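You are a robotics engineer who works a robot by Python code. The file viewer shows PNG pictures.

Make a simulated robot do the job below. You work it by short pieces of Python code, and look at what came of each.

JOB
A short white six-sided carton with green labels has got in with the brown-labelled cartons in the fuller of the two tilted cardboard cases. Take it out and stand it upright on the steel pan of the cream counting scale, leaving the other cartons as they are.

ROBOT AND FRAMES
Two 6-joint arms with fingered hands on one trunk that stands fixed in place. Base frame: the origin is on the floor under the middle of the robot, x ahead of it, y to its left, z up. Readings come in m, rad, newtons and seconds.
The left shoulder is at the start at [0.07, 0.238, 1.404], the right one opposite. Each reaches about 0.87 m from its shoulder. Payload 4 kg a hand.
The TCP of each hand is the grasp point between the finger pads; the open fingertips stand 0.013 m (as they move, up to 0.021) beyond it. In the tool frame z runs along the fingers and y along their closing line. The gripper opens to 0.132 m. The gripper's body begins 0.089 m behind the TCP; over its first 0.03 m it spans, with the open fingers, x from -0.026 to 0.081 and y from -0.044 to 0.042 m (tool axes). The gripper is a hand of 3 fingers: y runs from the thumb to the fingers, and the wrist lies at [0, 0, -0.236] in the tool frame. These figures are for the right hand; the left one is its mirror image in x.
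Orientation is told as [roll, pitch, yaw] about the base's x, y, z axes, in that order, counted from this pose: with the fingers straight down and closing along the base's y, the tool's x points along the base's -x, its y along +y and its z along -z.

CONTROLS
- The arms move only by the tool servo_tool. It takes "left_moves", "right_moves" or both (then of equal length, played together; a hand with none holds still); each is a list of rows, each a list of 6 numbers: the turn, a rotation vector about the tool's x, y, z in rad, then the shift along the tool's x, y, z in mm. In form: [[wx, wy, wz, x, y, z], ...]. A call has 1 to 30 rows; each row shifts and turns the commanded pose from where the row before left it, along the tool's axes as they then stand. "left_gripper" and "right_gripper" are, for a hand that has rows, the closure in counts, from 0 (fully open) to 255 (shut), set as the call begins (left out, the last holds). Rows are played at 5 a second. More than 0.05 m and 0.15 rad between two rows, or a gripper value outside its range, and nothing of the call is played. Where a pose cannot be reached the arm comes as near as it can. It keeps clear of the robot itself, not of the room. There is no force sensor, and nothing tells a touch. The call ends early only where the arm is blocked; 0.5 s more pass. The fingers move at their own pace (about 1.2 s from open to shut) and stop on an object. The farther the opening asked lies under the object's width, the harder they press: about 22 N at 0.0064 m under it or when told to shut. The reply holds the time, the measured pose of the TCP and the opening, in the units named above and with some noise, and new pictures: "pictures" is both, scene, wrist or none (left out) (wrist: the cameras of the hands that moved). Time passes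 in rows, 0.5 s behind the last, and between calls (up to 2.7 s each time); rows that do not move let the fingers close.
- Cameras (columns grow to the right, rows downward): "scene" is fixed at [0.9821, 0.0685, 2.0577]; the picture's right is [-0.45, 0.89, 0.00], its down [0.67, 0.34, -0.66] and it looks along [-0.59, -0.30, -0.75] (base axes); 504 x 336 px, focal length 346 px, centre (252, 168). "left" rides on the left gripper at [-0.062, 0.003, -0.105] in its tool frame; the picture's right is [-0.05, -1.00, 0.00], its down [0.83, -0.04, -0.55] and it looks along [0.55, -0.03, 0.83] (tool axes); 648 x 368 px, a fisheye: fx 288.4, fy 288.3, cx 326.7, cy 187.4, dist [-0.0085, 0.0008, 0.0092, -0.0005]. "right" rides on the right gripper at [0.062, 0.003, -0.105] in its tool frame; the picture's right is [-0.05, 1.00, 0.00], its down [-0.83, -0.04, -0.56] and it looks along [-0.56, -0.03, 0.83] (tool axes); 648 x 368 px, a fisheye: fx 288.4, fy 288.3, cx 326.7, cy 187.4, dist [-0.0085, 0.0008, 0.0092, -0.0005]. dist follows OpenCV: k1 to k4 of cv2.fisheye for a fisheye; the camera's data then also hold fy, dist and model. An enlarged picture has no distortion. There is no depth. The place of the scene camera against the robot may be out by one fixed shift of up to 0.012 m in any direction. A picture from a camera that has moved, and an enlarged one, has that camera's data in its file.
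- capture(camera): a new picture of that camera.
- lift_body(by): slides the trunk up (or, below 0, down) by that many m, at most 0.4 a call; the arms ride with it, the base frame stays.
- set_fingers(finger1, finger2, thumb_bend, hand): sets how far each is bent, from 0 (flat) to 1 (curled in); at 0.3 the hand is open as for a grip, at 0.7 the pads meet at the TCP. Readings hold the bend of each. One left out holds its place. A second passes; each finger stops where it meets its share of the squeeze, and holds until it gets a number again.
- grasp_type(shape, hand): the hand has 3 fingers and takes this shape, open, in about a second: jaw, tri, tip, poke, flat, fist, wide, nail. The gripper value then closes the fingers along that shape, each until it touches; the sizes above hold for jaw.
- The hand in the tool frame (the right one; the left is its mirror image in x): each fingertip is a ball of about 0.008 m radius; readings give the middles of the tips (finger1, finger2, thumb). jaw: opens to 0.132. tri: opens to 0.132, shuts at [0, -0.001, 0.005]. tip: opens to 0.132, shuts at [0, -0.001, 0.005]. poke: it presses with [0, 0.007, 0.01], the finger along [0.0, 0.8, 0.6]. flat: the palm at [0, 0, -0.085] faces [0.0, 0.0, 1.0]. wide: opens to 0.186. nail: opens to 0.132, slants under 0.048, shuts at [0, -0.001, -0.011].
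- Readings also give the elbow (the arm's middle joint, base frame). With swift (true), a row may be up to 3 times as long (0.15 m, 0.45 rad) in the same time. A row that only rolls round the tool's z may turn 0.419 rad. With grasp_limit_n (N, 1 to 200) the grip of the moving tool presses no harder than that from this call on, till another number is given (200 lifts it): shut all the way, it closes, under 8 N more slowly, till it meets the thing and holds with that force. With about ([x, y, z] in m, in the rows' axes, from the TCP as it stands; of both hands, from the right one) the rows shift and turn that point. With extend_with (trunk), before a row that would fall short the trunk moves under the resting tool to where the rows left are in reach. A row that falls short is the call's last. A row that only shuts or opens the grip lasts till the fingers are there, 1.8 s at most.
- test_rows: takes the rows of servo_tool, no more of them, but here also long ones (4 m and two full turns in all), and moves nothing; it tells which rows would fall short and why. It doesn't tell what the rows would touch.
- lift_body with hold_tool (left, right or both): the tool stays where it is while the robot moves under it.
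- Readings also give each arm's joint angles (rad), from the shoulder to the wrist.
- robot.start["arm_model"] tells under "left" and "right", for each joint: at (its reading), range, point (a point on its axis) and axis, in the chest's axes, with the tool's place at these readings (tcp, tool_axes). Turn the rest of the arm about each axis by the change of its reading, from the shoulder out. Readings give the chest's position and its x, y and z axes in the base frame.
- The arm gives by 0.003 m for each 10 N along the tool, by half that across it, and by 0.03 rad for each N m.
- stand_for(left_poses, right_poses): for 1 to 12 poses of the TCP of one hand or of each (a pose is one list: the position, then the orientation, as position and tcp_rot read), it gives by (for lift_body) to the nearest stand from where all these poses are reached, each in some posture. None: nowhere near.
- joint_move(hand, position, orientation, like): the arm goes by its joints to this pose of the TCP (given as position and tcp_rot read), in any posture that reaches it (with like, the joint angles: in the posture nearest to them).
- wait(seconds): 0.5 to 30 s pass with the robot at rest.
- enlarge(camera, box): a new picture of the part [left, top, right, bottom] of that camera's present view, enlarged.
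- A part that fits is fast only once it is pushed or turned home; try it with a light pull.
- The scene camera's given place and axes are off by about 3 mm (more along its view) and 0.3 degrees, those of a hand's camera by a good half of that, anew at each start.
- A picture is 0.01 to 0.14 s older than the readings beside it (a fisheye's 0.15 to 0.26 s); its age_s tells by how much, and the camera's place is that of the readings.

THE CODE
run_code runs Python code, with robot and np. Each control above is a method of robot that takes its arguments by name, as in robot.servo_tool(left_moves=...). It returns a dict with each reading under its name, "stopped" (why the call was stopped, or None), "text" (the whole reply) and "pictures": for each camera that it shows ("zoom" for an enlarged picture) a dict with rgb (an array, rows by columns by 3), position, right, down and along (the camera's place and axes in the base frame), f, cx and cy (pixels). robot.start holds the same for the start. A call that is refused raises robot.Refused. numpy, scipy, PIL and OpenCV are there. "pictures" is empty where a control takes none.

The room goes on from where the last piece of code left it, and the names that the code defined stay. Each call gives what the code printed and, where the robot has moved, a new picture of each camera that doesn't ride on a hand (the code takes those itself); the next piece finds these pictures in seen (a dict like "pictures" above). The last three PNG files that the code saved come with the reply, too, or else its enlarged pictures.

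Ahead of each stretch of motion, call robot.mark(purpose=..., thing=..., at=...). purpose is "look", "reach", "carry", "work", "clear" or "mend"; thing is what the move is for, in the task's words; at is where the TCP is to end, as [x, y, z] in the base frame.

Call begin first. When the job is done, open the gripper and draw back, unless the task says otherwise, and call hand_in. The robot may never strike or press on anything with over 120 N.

Request:
begin()

```text
The code runs in /workdir/runs/start0.
t: 0.0
left_position: [0.3141, 0.3258, 1.2665]
left_tcp_rot: [0.001, 0.001, -0.001]
left_gripper_width: 0.132
left_shape: jaw
left_bend: [0.3, 0.3, 0.3]
left_fingertips: [[-0.0112, 0.0744, 0.0046], [0.0117, 0.0738, 0.005], [0.0002, -0.0749, 0.004]]
left_joint angles: [0.208, 2.056, 0.0, 2.433, -1.087, 1.356, -0.813]
left_elbow: [0.0672, 0.5214, 1.5542]
right_position: [0.3069, -0.3934, 1.3622]
right_tcp_rot: [0.0, 0.002, 0.0]
right_gripper_width: 0.1318
right_shape: jaw
right_bend: [0.3, 0.3, 0.3]
right_fingertips: [[0.0114, 0.0738, 0.0049], [-0.012, 0.0746, 0.0049], [-0.0001, -0.075, 0.0039]]
right_joint angles: [0.559, 1.831, 0.0, 2.192, -1.035, 1.878, 2.203]
right_elbow: [0.0537, -0.5498, 1.489]
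trunk travel left (down, up): [-0.849, 0.091]
chest position: [0.0013, -0.0005, 1.4023]
chest axes: [[1.0, 0.0, -0.0012], [0.0, 1.0, 0.0002], [0.0012, -0.0002, 1.0]]
at 0 s; pictures: scene
```

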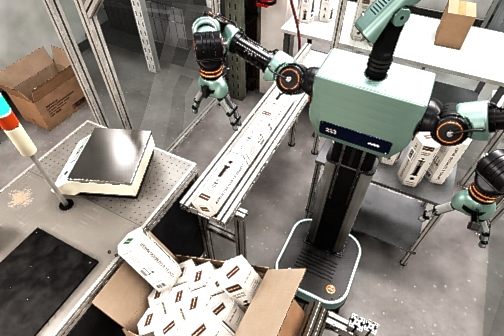

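```python
from PIL import Image
import numpy as np
print(robot.start.keys())
def save(r,name,key=None):
    p=r['pictures']
    k=key or list(p.keys())[0]
    Image.fromarray(p[k]['rgb']).save(name)
    return p[k]
s=save(robot.capture(camera='scene'),'s.png')
Image.fromarray(s['rgb']).resize((1512,1008),Image.LANCZOS).save('s.png')
l=save(robot.capture(camera='left'),'l.png')
r=save(robot.capture(camera='right'),'r.png')
for c in (s,l,r): print({k:v for k,v in c.items() if k!='rgb'})
print(robot.start['arm_model'])
```

```text
dict_keys(['stopped', 'text', 't', 'left_position', 'left_tcp_rot', 'left_gripper_width', 'left_shape', 'left_bend', 'left_fingertips', 'left_joint angles', 'left_elbow', 'right_position', 'right_tcp_rot', 'right_gripper_width', 'right_shape', 'right_bend', 'right_fingertips', 'right_joint angles', 'right_elbow', 'trunk travel left (down, up)', 'chest position', 'chest axes', 'pictures', 'arm_model'])
{'position': array([0.9821, 0.0685, 2.0577]), 'right': array([-0.4521,  0.8919,  0.    ]), 'down': array([ 0.6733,  0.3413, -0.6559]), 'along': array([-0.5851, -0.2966, -0.7548]), 'f': 346.4, 'cx': 252.0, 'cy': 168.0, 'age_s': 0.039}
{'position': array([0.3766, 0.3282, 1.3701]), 'right': array([ 0.0519, -0.9987,  0.0014]), 'down': array([-0.8298, -0.0424,  0.5565]), 'along': array([-0.5556, -0.03  , -0.8308]), 'f': 288.4, 'cx': 326.7, 'cy': 187.4, 'fy': 288.3, 'dist': array([-0.0085,  0.0008,  0.0092, -0.0005]), 'model': 'fisheye', 'age_s': 0.212}
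{'position': array([ 0.2455, -0.392 ,  1.4665]), 'right': array([5.100e-02, 9.987e-01, 1.000e-04]), 'down': array([ 0.8311, -0.0425,  0.5544]), 'along': array([ 0.5538, -0.0282, -0.8322]), 'f': 288.4, 'cx': 326.7, 'cy': 187.4, 'fy': 288.3, 'dist': array([-0.0085,  0.0008,  0.0092, -0.0005]), 'model': 'fisheye', 'age_s': 0.232}
{'left': {'at': [0.20822, 2.05547, 0.0, 2.43334, -1.08717, 1.35699, -0.81297], 'range': [[-1.15192, 2.96706], [-0.40143, 2.56563], [0.0, 0.0], [0.03491, 2.51327], [-2.86234, 2.86234], [-2.00713, 2.00713], [-3.00197, 3.00197]], 'point': [[0.0684, 0.1681, 0.0005], [0.0684, 0.2379, 0.0005], [0.059, 0.323, 0.0443], [0.0666, 0.5216, 0.1527], [0.1586, 0.4709, 0.1451], [0.3108, 0.3268, 0.0998], [0.3109, 0.3267, 0.0448]], 'axis': [[0.0, -1.0, 0.0002], [0.9781, 0.0, 0.2079], [0.0, 0.0, 0.0], [0.184, 0.4658, -0.8656], [-0.7099, 0.6721, 0.2108], [0.6875, 0.7262, -0.0002], [-0.0009, 0.0012, 1.0]], 'slides': [False, False, False, False, False, False, False], 'tcp': [0.3111, 0.3265, -0.1365], 'tool_axes': [[-1.0, 0.0001, -0.0009], [0.0001, 1.0, -0.0012], [0.0009, -0.0012, -1.0]]}, 'right': {'at': [0.55851, 1.83172, 0.0, 2.19266, -1.03533, 1.87867, 2.20261], 'range': [[-1.15192, 2.96706], [-0.40143, 2.56563], [0.0, 0.0], [0.03491, 2.51327], [-2.86234, 2.86234], [-2.00713, 2.00713], [-3.00197, 3.00197]], 'point': [[0.0684, -0.1676, 0.0005], [0.0684, -0.2374, 0.0006], [0.0552, -0.3303, 0.0216], [0.0498, -0.5471, 0.0866], [0.1388, -0.5138, 0.1318], [0.3037, -0.393, 0.197], [0.3038, -0.393, 0.142]], 'axis': [[0.0, -1.0, 0.0002], [-0.8474, -0.0001, -0.5309], [0.0, 0.0, 0.0], [-0.5129, 0.2581, 0.8187], [0.7685, 0.563, 0.304], [-0.5906, 0.8069, -0.0011], [0.0015, -0.0003, -1.0]], 'slides': [False, False, False, False, False, False, False], 'tcp': [0.304, -0.3931, -0.0393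], 'tool_axes': [[-1.0, -0.0001, -0.0015], [-0.0001, 1.0, -0.0003], [0.0015, -0.0003, -1.0]]}}
at 0 s; pictures: s.png, l.png, r.png
```

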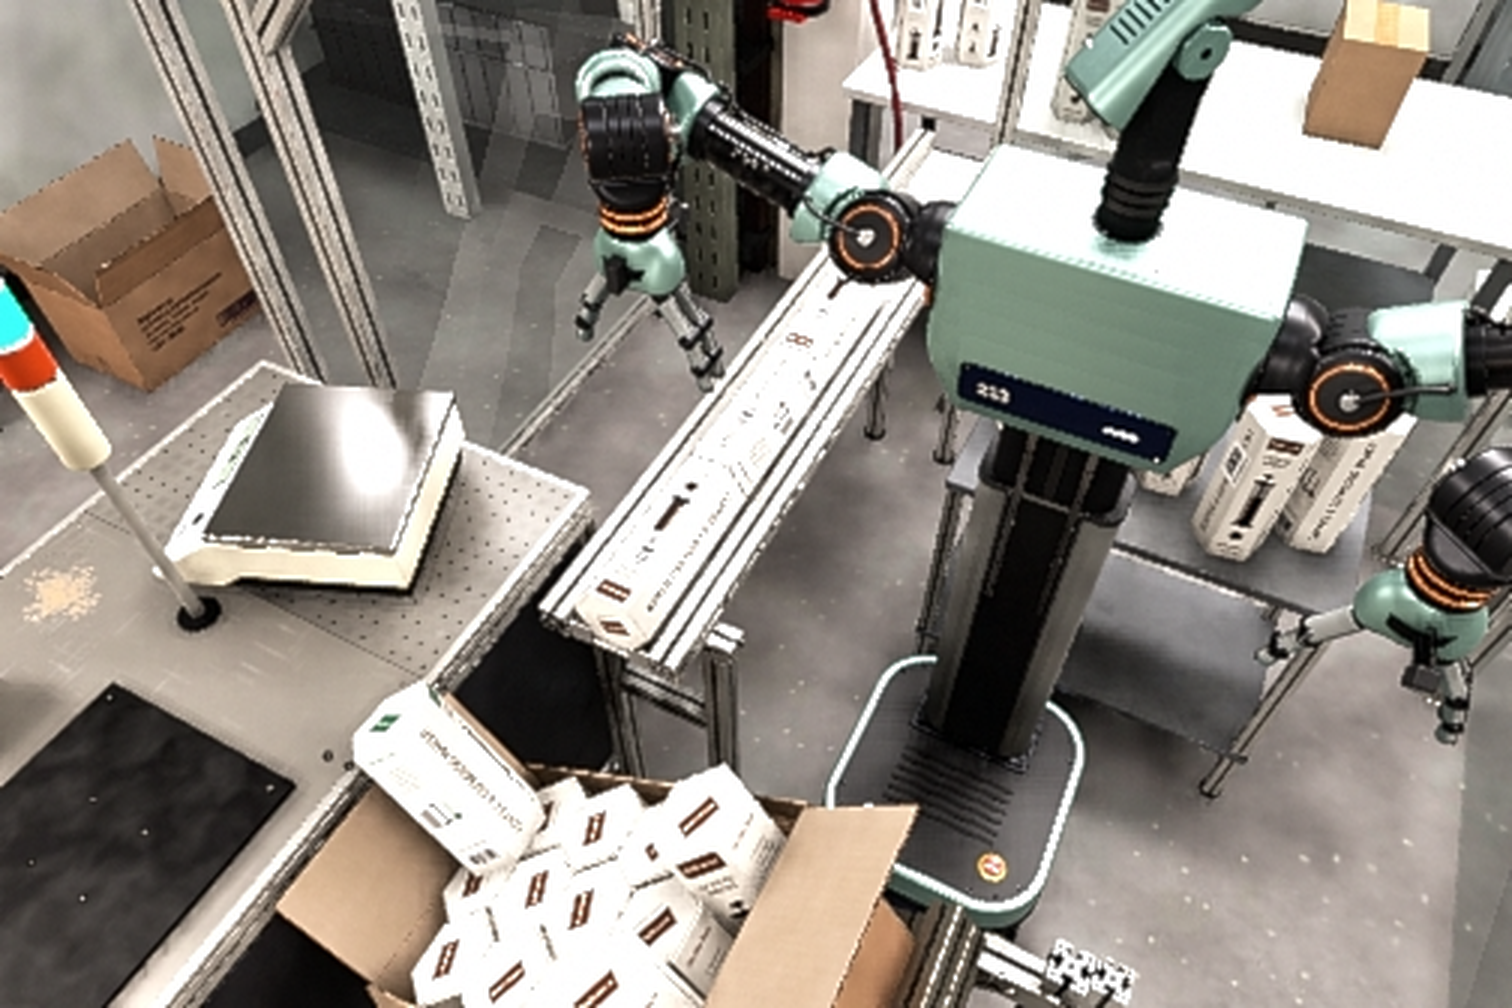

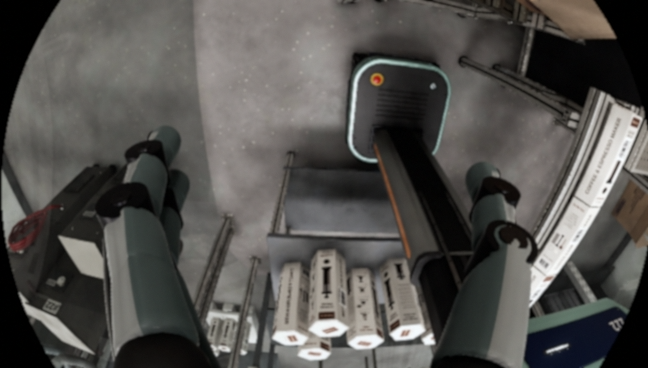

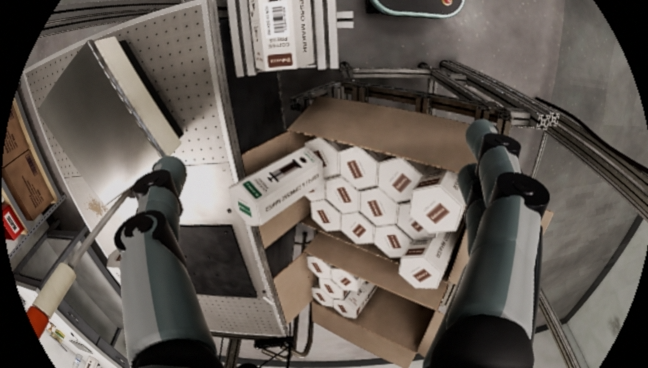

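```python
def zoom(cam,box,name):
    r=robot.enlarge(camera=cam,box=box)
    p=r['pictures']['zoom']
    Image.fromarray(p['rgb']).save(name)
    print(name,p['rgb'].shape,{k:v for k,v in p.items() if k!='rgb'})
    return p
z1=zoom('scene',[100,215,220,315],'z1.png')
z2=zoom('right',[215,125,345,245],'z2.png')
z3=zoom('right',[200,70,520,368],'z3.png')
```

```text
z1.png (336, 504, 3) {'position': array([0.9821, 0.0685, 2.0577]), 'right': array([-0.4521,  0.8919,  0.    ]), 'down': array([ 0.6733,  0.3413, -0.6559]), 'along': array([-0.5851, -0.2966, -0.7548]), 'f': 1164.0, 'cx': 561.1, 'cy': -157.9, 'age_s': 0.039}
z2.png (648, 648, 3) {'position': array([ 0.2455, -0.392 ,  1.4665]), 'right': array([5.100e-02, 9.987e-01, 1.000e-04]), 'down': array([ 0.8311, -0.0425,  0.5544]), 'along': array([ 0.5538, -0.0282, -0.8322]), 'f': 1349.2, 'cx': 560.4, 'cy': 336.2, 'age_s': 0.232}
z3.png (648, 648, 3) {'position': array([ 0.2455, -0.392 ,  1.4665]), 'right': array([5.100e-02, 9.987e-01, 1.000e-04]), 'down': array([ 0.8311, -0.0425,  0.5544]), 'along': array([ 0.5538, -0.0282, -0.8322]), 'f': 429.1, 'cx': 237.4, 'cy': 243.7, 'age_s': 0.232}
at 0 s; pictures: z1.png, z2.png, z3.png
```

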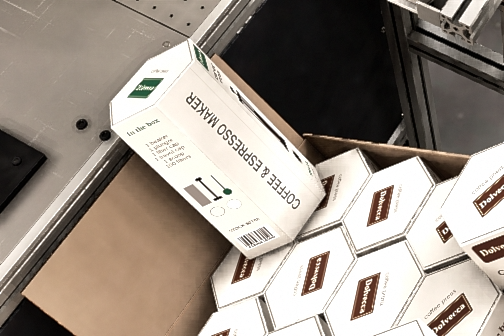

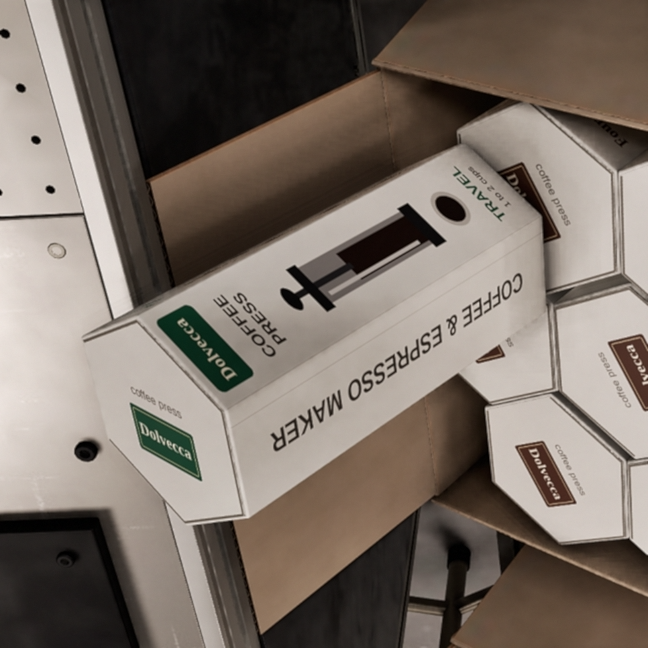

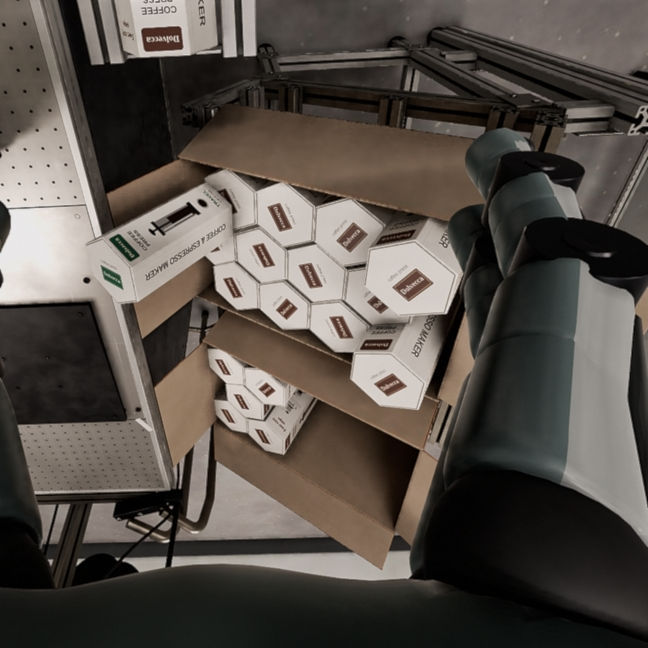

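```python
def zoom(cam,box,name,sc=1):
    r=robot.enlarge(camera=cam,box=box)
    p=r['pictures']['zoom']
    im=Image.fromarray(p['rgb'])
    if sc!=1: im=im.resize((im.width*sc,im.height*sc),Image.BICUBIC)
    im.save(name)
    print(name,p['rgb'].shape,{k:v for k,v in p.items() if k in('f','cx','cy')})
    return p
za=zoom('scene',[110,222,194,278],'za.png',3)
zb=zoom('scene',[120,245,204,301],'zb.png',3)
zc=zoom('right',[222,130,332,240],'zc.png',2)
```

```text
za.png (336, 504, 3) {'f': 2078.5, 'cx': 852.0, 'cy': -324.0}
zb.png (336, 504, 3) {'f': 2078.5, 'cx': 792.0, 'cy': -462.0}
zc.png (648, 648, 3) {'f': 1599.1, 'cx': 617.5, 'cy': 338.5}
at 0 s; pictures: za.png, zb.png, zc.png
```

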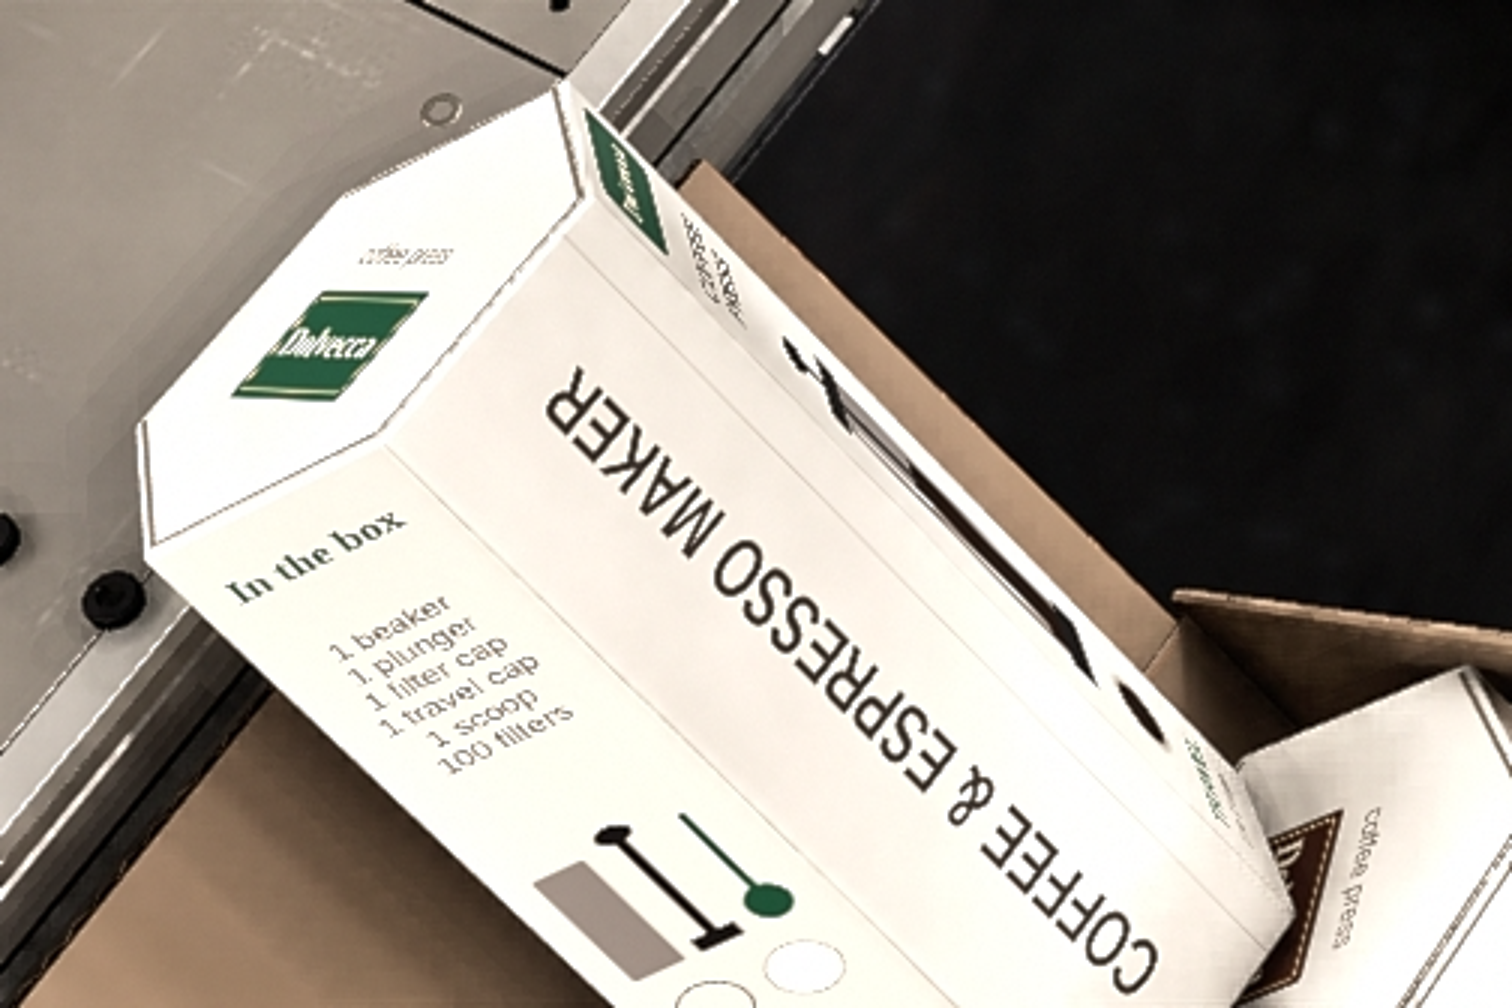

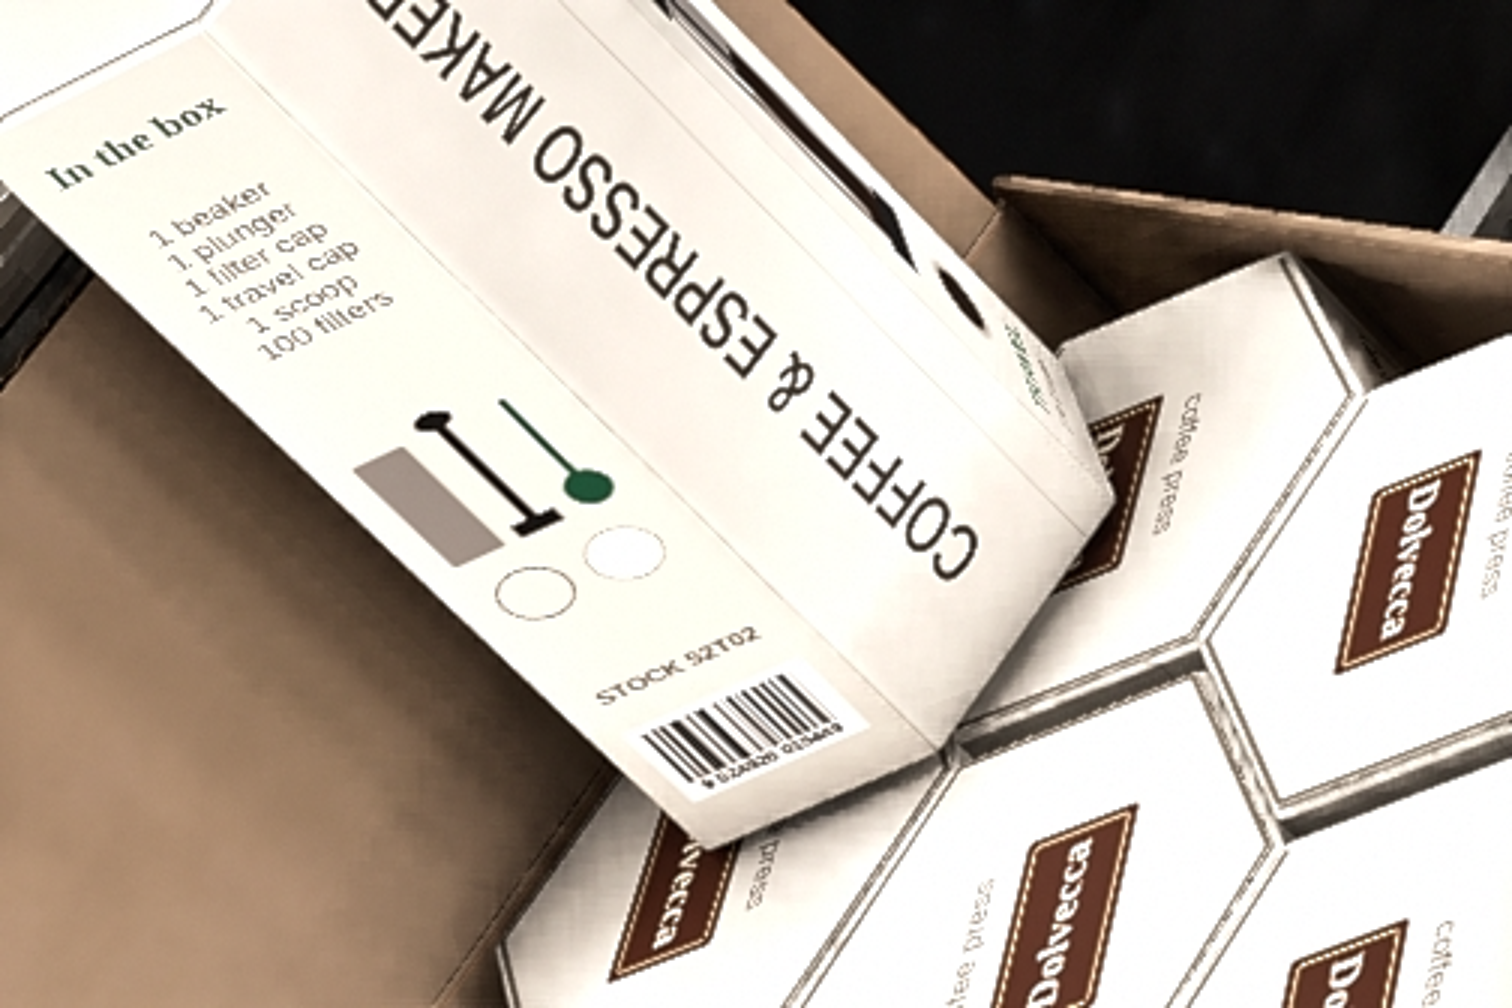

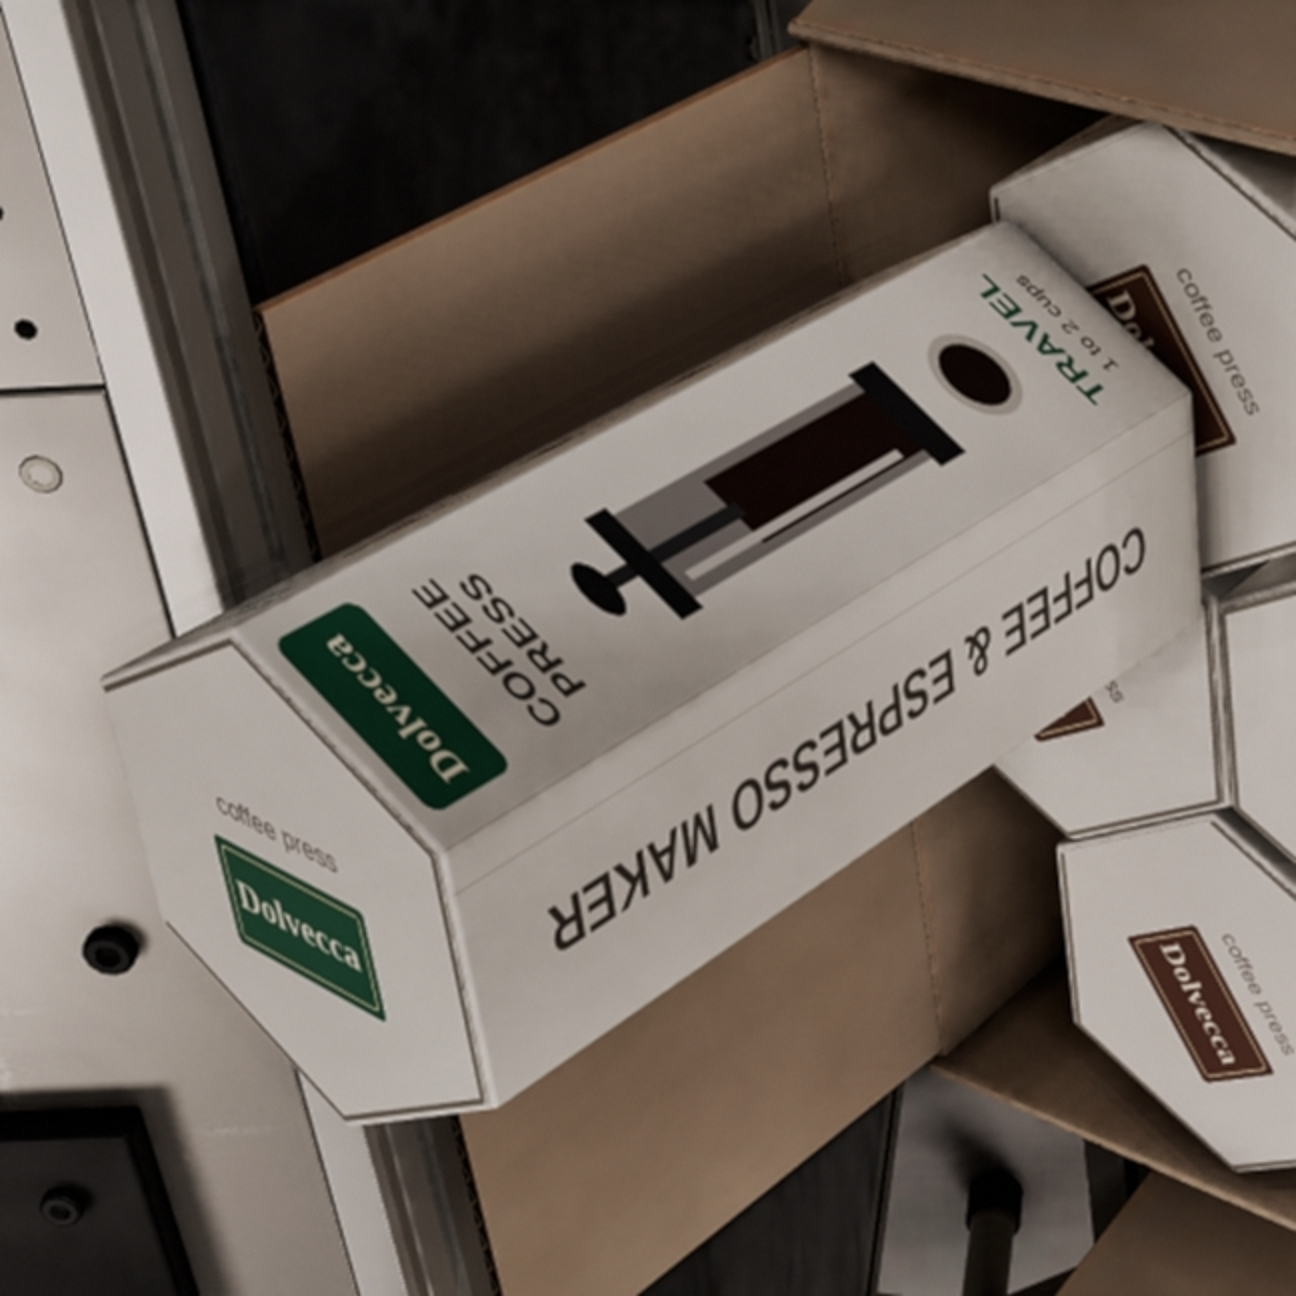

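```python
def ray(p,u,v,sc=1):
    u=(u+0.5)/sc-0.5; v=(v+0.5)/sc-0.5
    d=p['along']+p['right']*(u-p['cx'])/p['f']+p['down']*(v-p['cy'])/p['f']
    return np.array(p['position']),d/np.linalg.norm(d)
def tri(*rays):
    A=np.zeros((3,3));b=np.zeros(3)
    for o,d in rays:
        M=np.eye(3)-np.outer(d,d);A+=M;b+=M@o
    x=np.linalg.solve(A,b)
    return x,[np.linalg.norm(np.cross(x-o,d)) for o,d in rays]
def proj(p,X,sc=1):
    d=np.array(X)-p['position']
    z=d@p['along']
    return (np.array([p['cx']+p['f']*(d@p['right'])/z,p['cy']+p['f']*(d@p['down'])/z])+0.5)*sc-0.5
np.set_printoptions(precision=4,suppress=True)
obs={'A':((za,592,200,3),(zc,447,850,2)),'B':((za,385,443,3),(zc,495,1107,2)),'C':((za,148,560,3),(zc,345,1123,2)),
'D':((za,137,422,3),(zc,165,918,2)),'E':((za,343,195,3),(zc,102,680,2)),'F':((za,563,78,3),(zc,232,632,2)),
'a':((zb,1115,497,3),(zc,1192,392,2)),'b':((zb,940,752,3),(zc,1203,615,2)),'f':((zb,1058,362,3),(zc,1008,222,2))}
P={}
for k,o in obs.items():
    P[k],e=tri(*[ray(*x) for x in o]); print(k,P[k],np.array(e))
for a,b in ['AB','BC','CD','DE','EF','FA','AD','BE','CF','Aa','Bb','Ff','ab','af']:
    print(a,b,np.linalg.norm(P[a]-P[b]).round(4),(P[a]-P[b])/np.linalg.norm(P[a]-P[b]))
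zs=zoom('scene',[40,110,200,220],'zs.png',3)
zr=zoom('right',[20,20,230,230],'zr.png',2)
```

```text
A [ 0.5963 -0.5578  0.9864] [0.0003 0.0003]
B [ 0.657  -0.5586  0.9892] [0.0004 0.0004]
C [ 0.6875 -0.6021  0.9569] [0.0006 0.0006]
D [ 0.6563 -0.643   0.9248] [0.0004 0.0004]
E [ 0.5959 -0.6418  0.9232] [0.0001 0.0001]
F [ 0.5653 -0.5993  0.9558] [0.0001 0.0001]
a [ 0.6019 -0.4207  0.8107] [0.0005 0.0005]
b [ 0.6635 -0.4215  0.8106] [0.0004 0.0004]
f [ 0.5719 -0.4626  0.778 ] [0.0002 0.0002]
A B 0.0607 [-0.9989  0.0124 -0.0452]
B C 0.0622 [-0.491   0.6998  0.5188]
C D 0.0606 [0.5145 0.6748 0.529 ]
D E 0.0604 [ 0.9994 -0.0203  0.0278]
E F 0.0617 [ 0.4968 -0.6882 -0.5287]
F A 0.0602 [-0.5152 -0.6894 -0.5092]
A D 0.121 [-0.4957  0.7038  0.5089]
B E 0.1225 [0.4984 0.6791 0.5389]
C F 0.1223 [ 0.9997 -0.0225  0.0094]
A a 0.223 [-0.0252 -0.6152  0.788 ]
B b 0.2252 [-0.0291 -0.6086  0.7929]
F f 0.2244 [-0.0294 -0.6094  0.7923]
a b 0.0616 [-0.9999  0.0137  0.0025]
a f 0.0611 [0.4917 0.6861 0.5362]
zs.png (336, 504, 3) {'f': 1058.2, 'cx': 655.2, 'cy': 177.2}
zr.png (648, 648, 3) {'f': 270.5, 'cx': 579.9, 'cy': 579.9}
at 0 s; pictures: zs.png, zr.png
```

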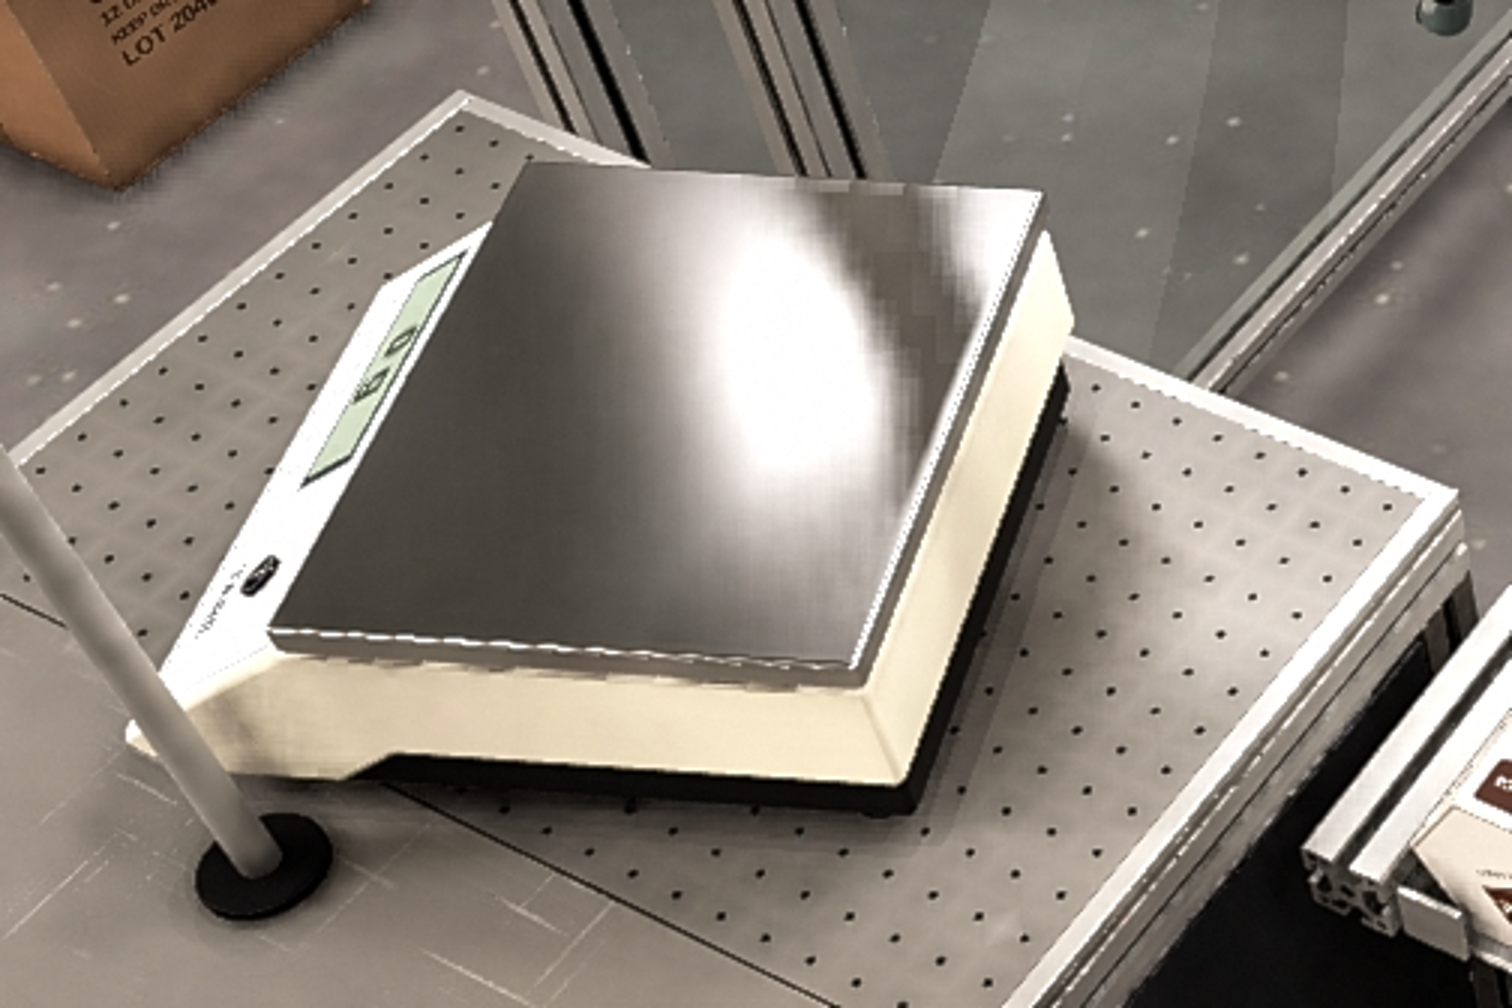

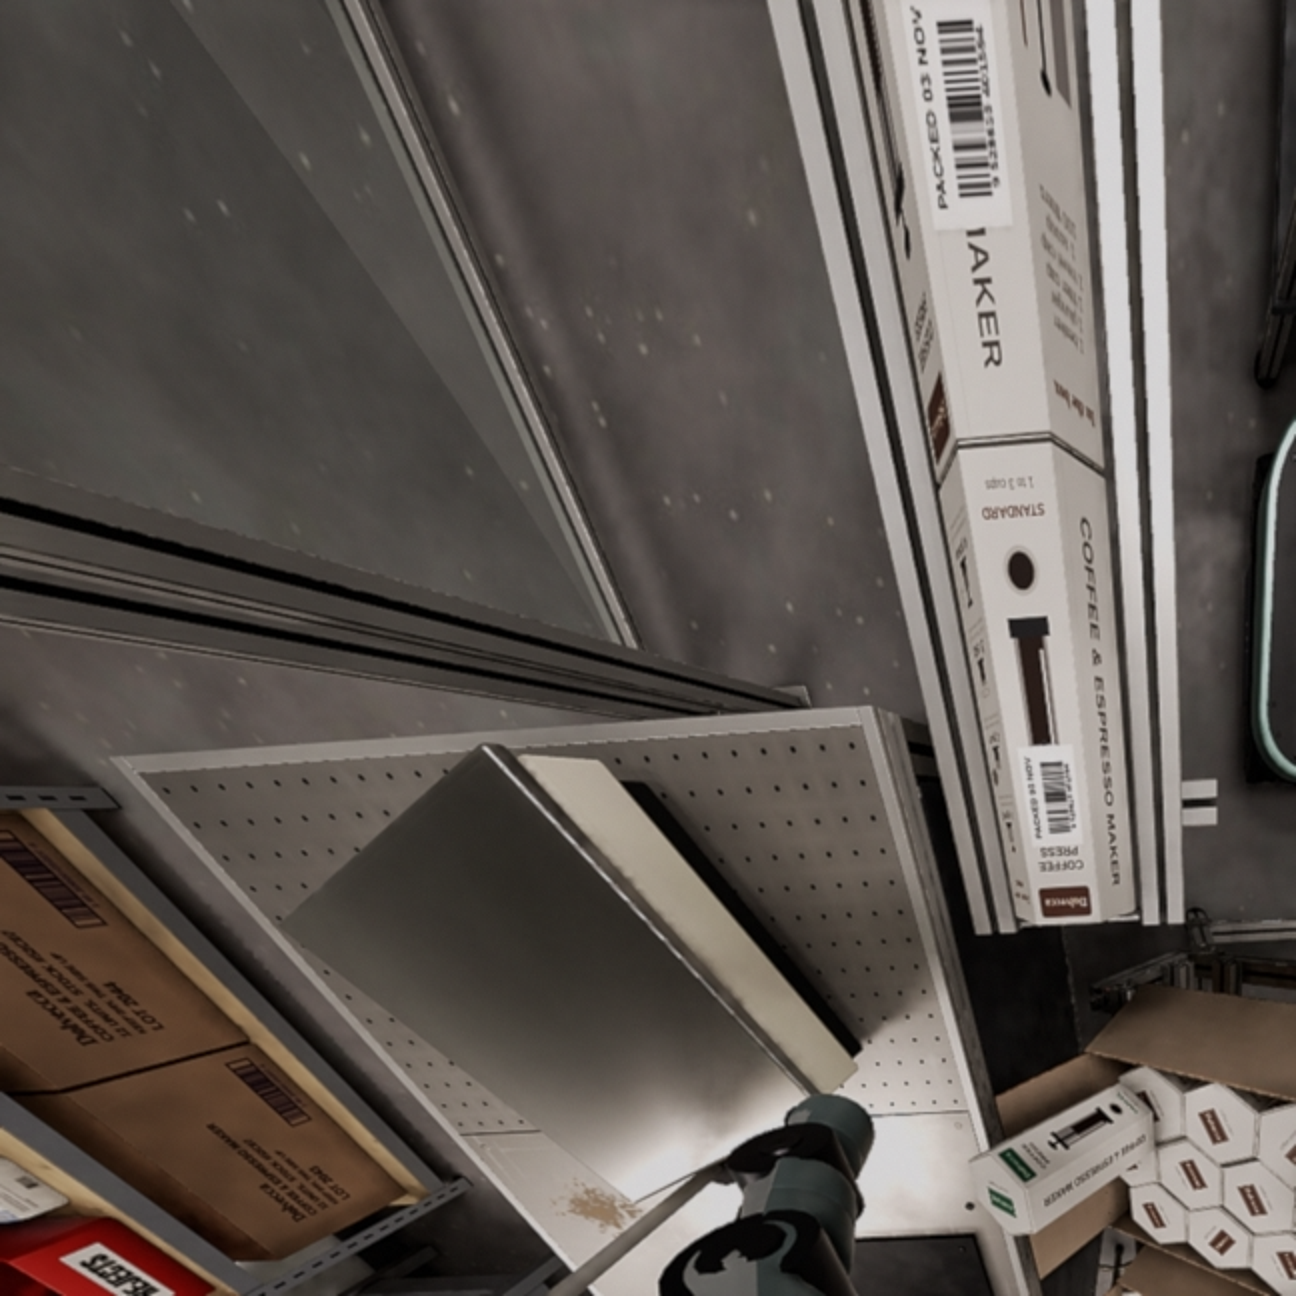

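```python
for k,o in {'P1':((zs,1043,192,3),(zr,487,745,2)),'P4':((zs,527,163,3),(zr,283,920,2)),'P3':((zs,270,630,3),(zr,635,1200,2)),
 'tab1':((zs,1457,492,3),(zr,872,708,2)),'tab2':((zs,461,90,3),(zr,112,758,2))}.items():
    P[k],e=tri(*[ray(*x) for x in o]); print(k,P[k],np.array(e))
def onz(r,z):
    o,d=r; return o+d*(z-o[2])/d[2]
zp=np.mean([P[k][2] for k in('P1','P3','P4')])
for uv in [(1043,192),(853,665),(270,630),(527,163)]: print(onz(ray(zs,*uv,3),zp))
print('pole base',onz(ray(zs,262,862,3),P['tab1'][2]))
zq=zoom('scene',[0,0,252,200],'zq.png',3)
zw=zoom('right',[0,100,260,368],'zw.png',2)
```

```text
P1 [ 0.1946 -0.8192  1.0326] [0. 0.]
P4 [ 0.2868 -1.0549  1.0282] [0.0005 0.0005]
P3 [ 0.5551 -0.9403  1.0329] [0. 0.]
tab1 [ 0.1715 -0.6226  0.8966] [0.0002 0.0002]
tab2 [ 0.1714 -1.2702  0.9004] [0.0002 0.0002]
[ 0.1935 -0.8204  1.0312]
[ 0.4592 -0.7127  1.0312]
[ 0.5545 -0.9419  1.0312]
[ 0.2884 -1.0523  1.0312]
pole base [ 0.5976 -0.9758  0.8966]
zq.png (336, 504, 3) {'f': 582.0, 'cx': 423.4, 'cy': 282.2}
zw.png (648, 648, 3) {'f': 151.1, 'cx': 323.8, 'cy': 323.8}
at 0 s; pictures: zq.png, zw.png
```

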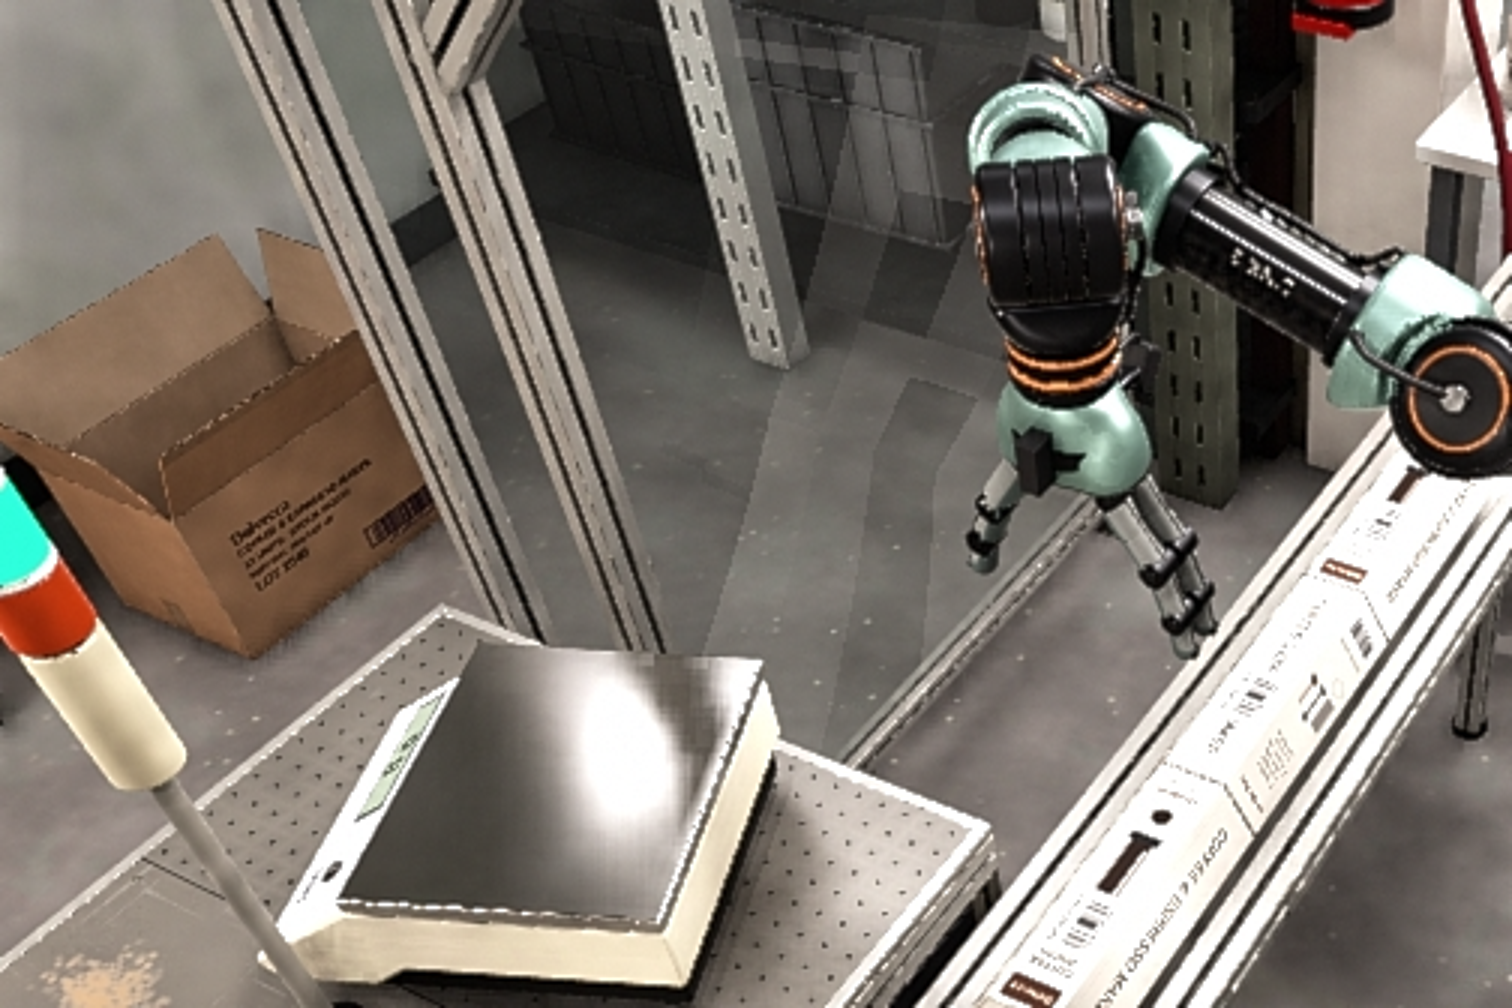

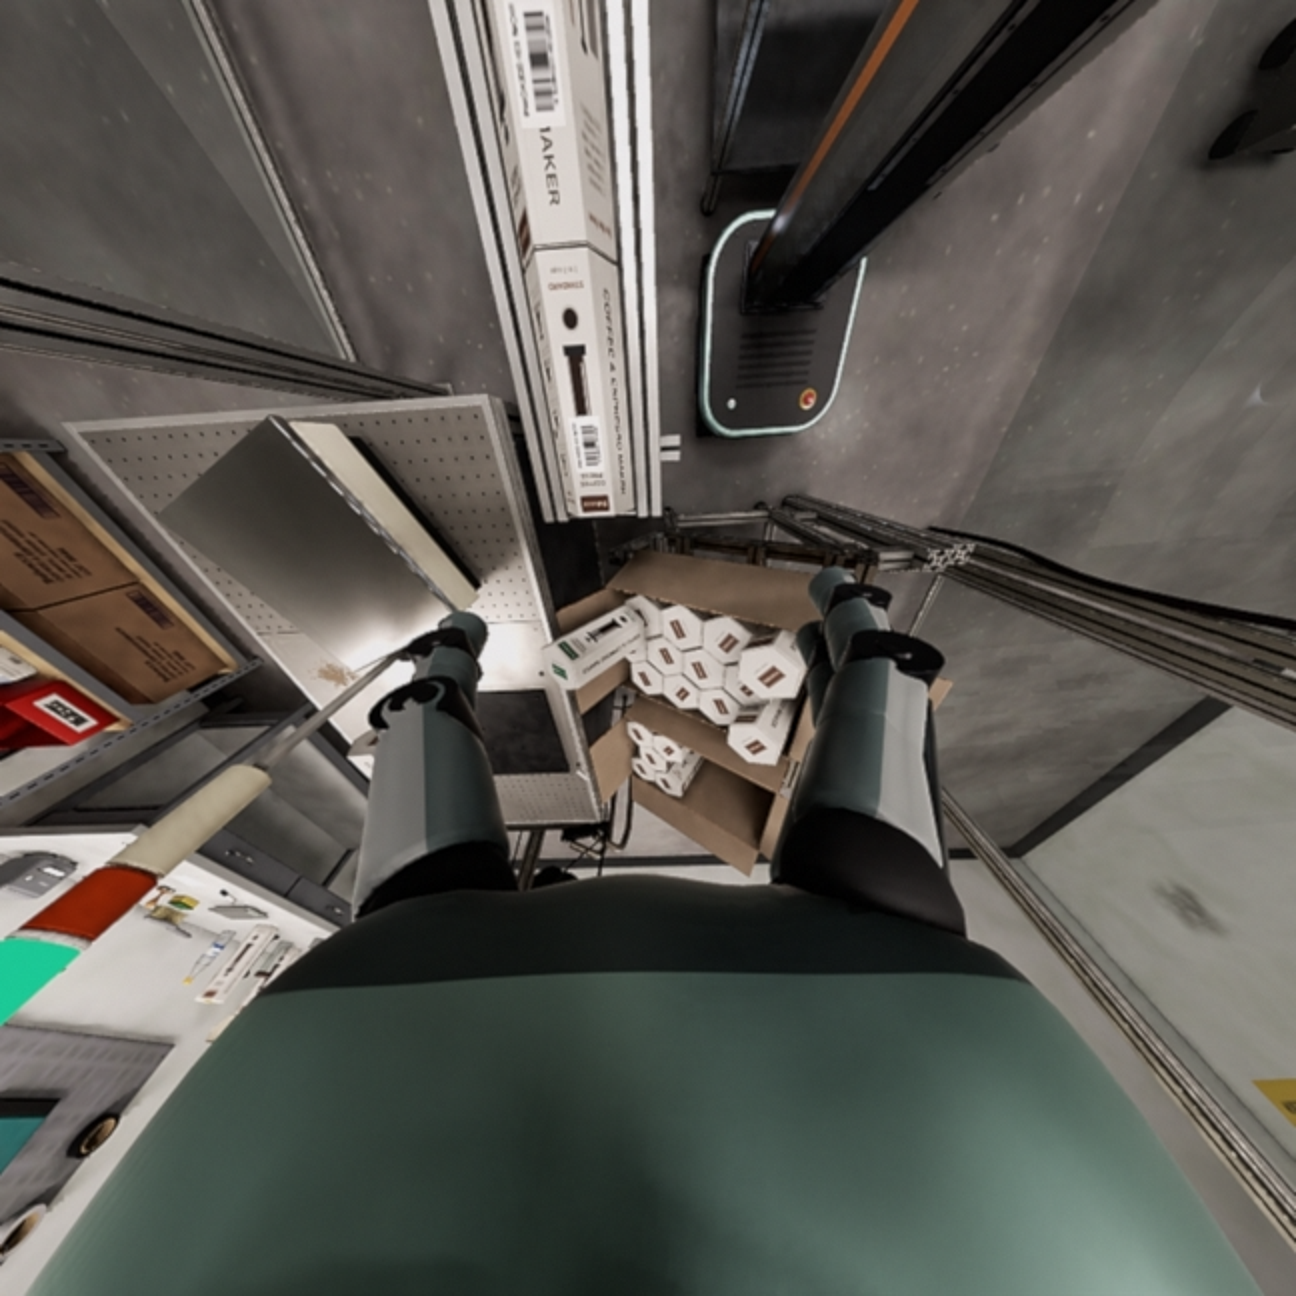

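```python
zh=zoom('scene',[175,65,265,135],'zh.png',3)
zl=zoom('scene',[410,180,504,255],'zl.png',3)
zk=zoom('scene',[230,236,400,336],'zk.png',3)
```

```text
zh.png (336, 504, 3) {'f': 1662.8, 'cx': 405.6, 'cy': 494.4}
zl.png (336, 504, 3) {'f': 1552.0, 'cx': -625.0, 'cy': -53.8}
zk.png (336, 504, 3) {'f': 1027.0, 'cx': 65.2, 'cy': -162.1}
at 0 s; pictures: zh.png, zl.png, zk.png
```

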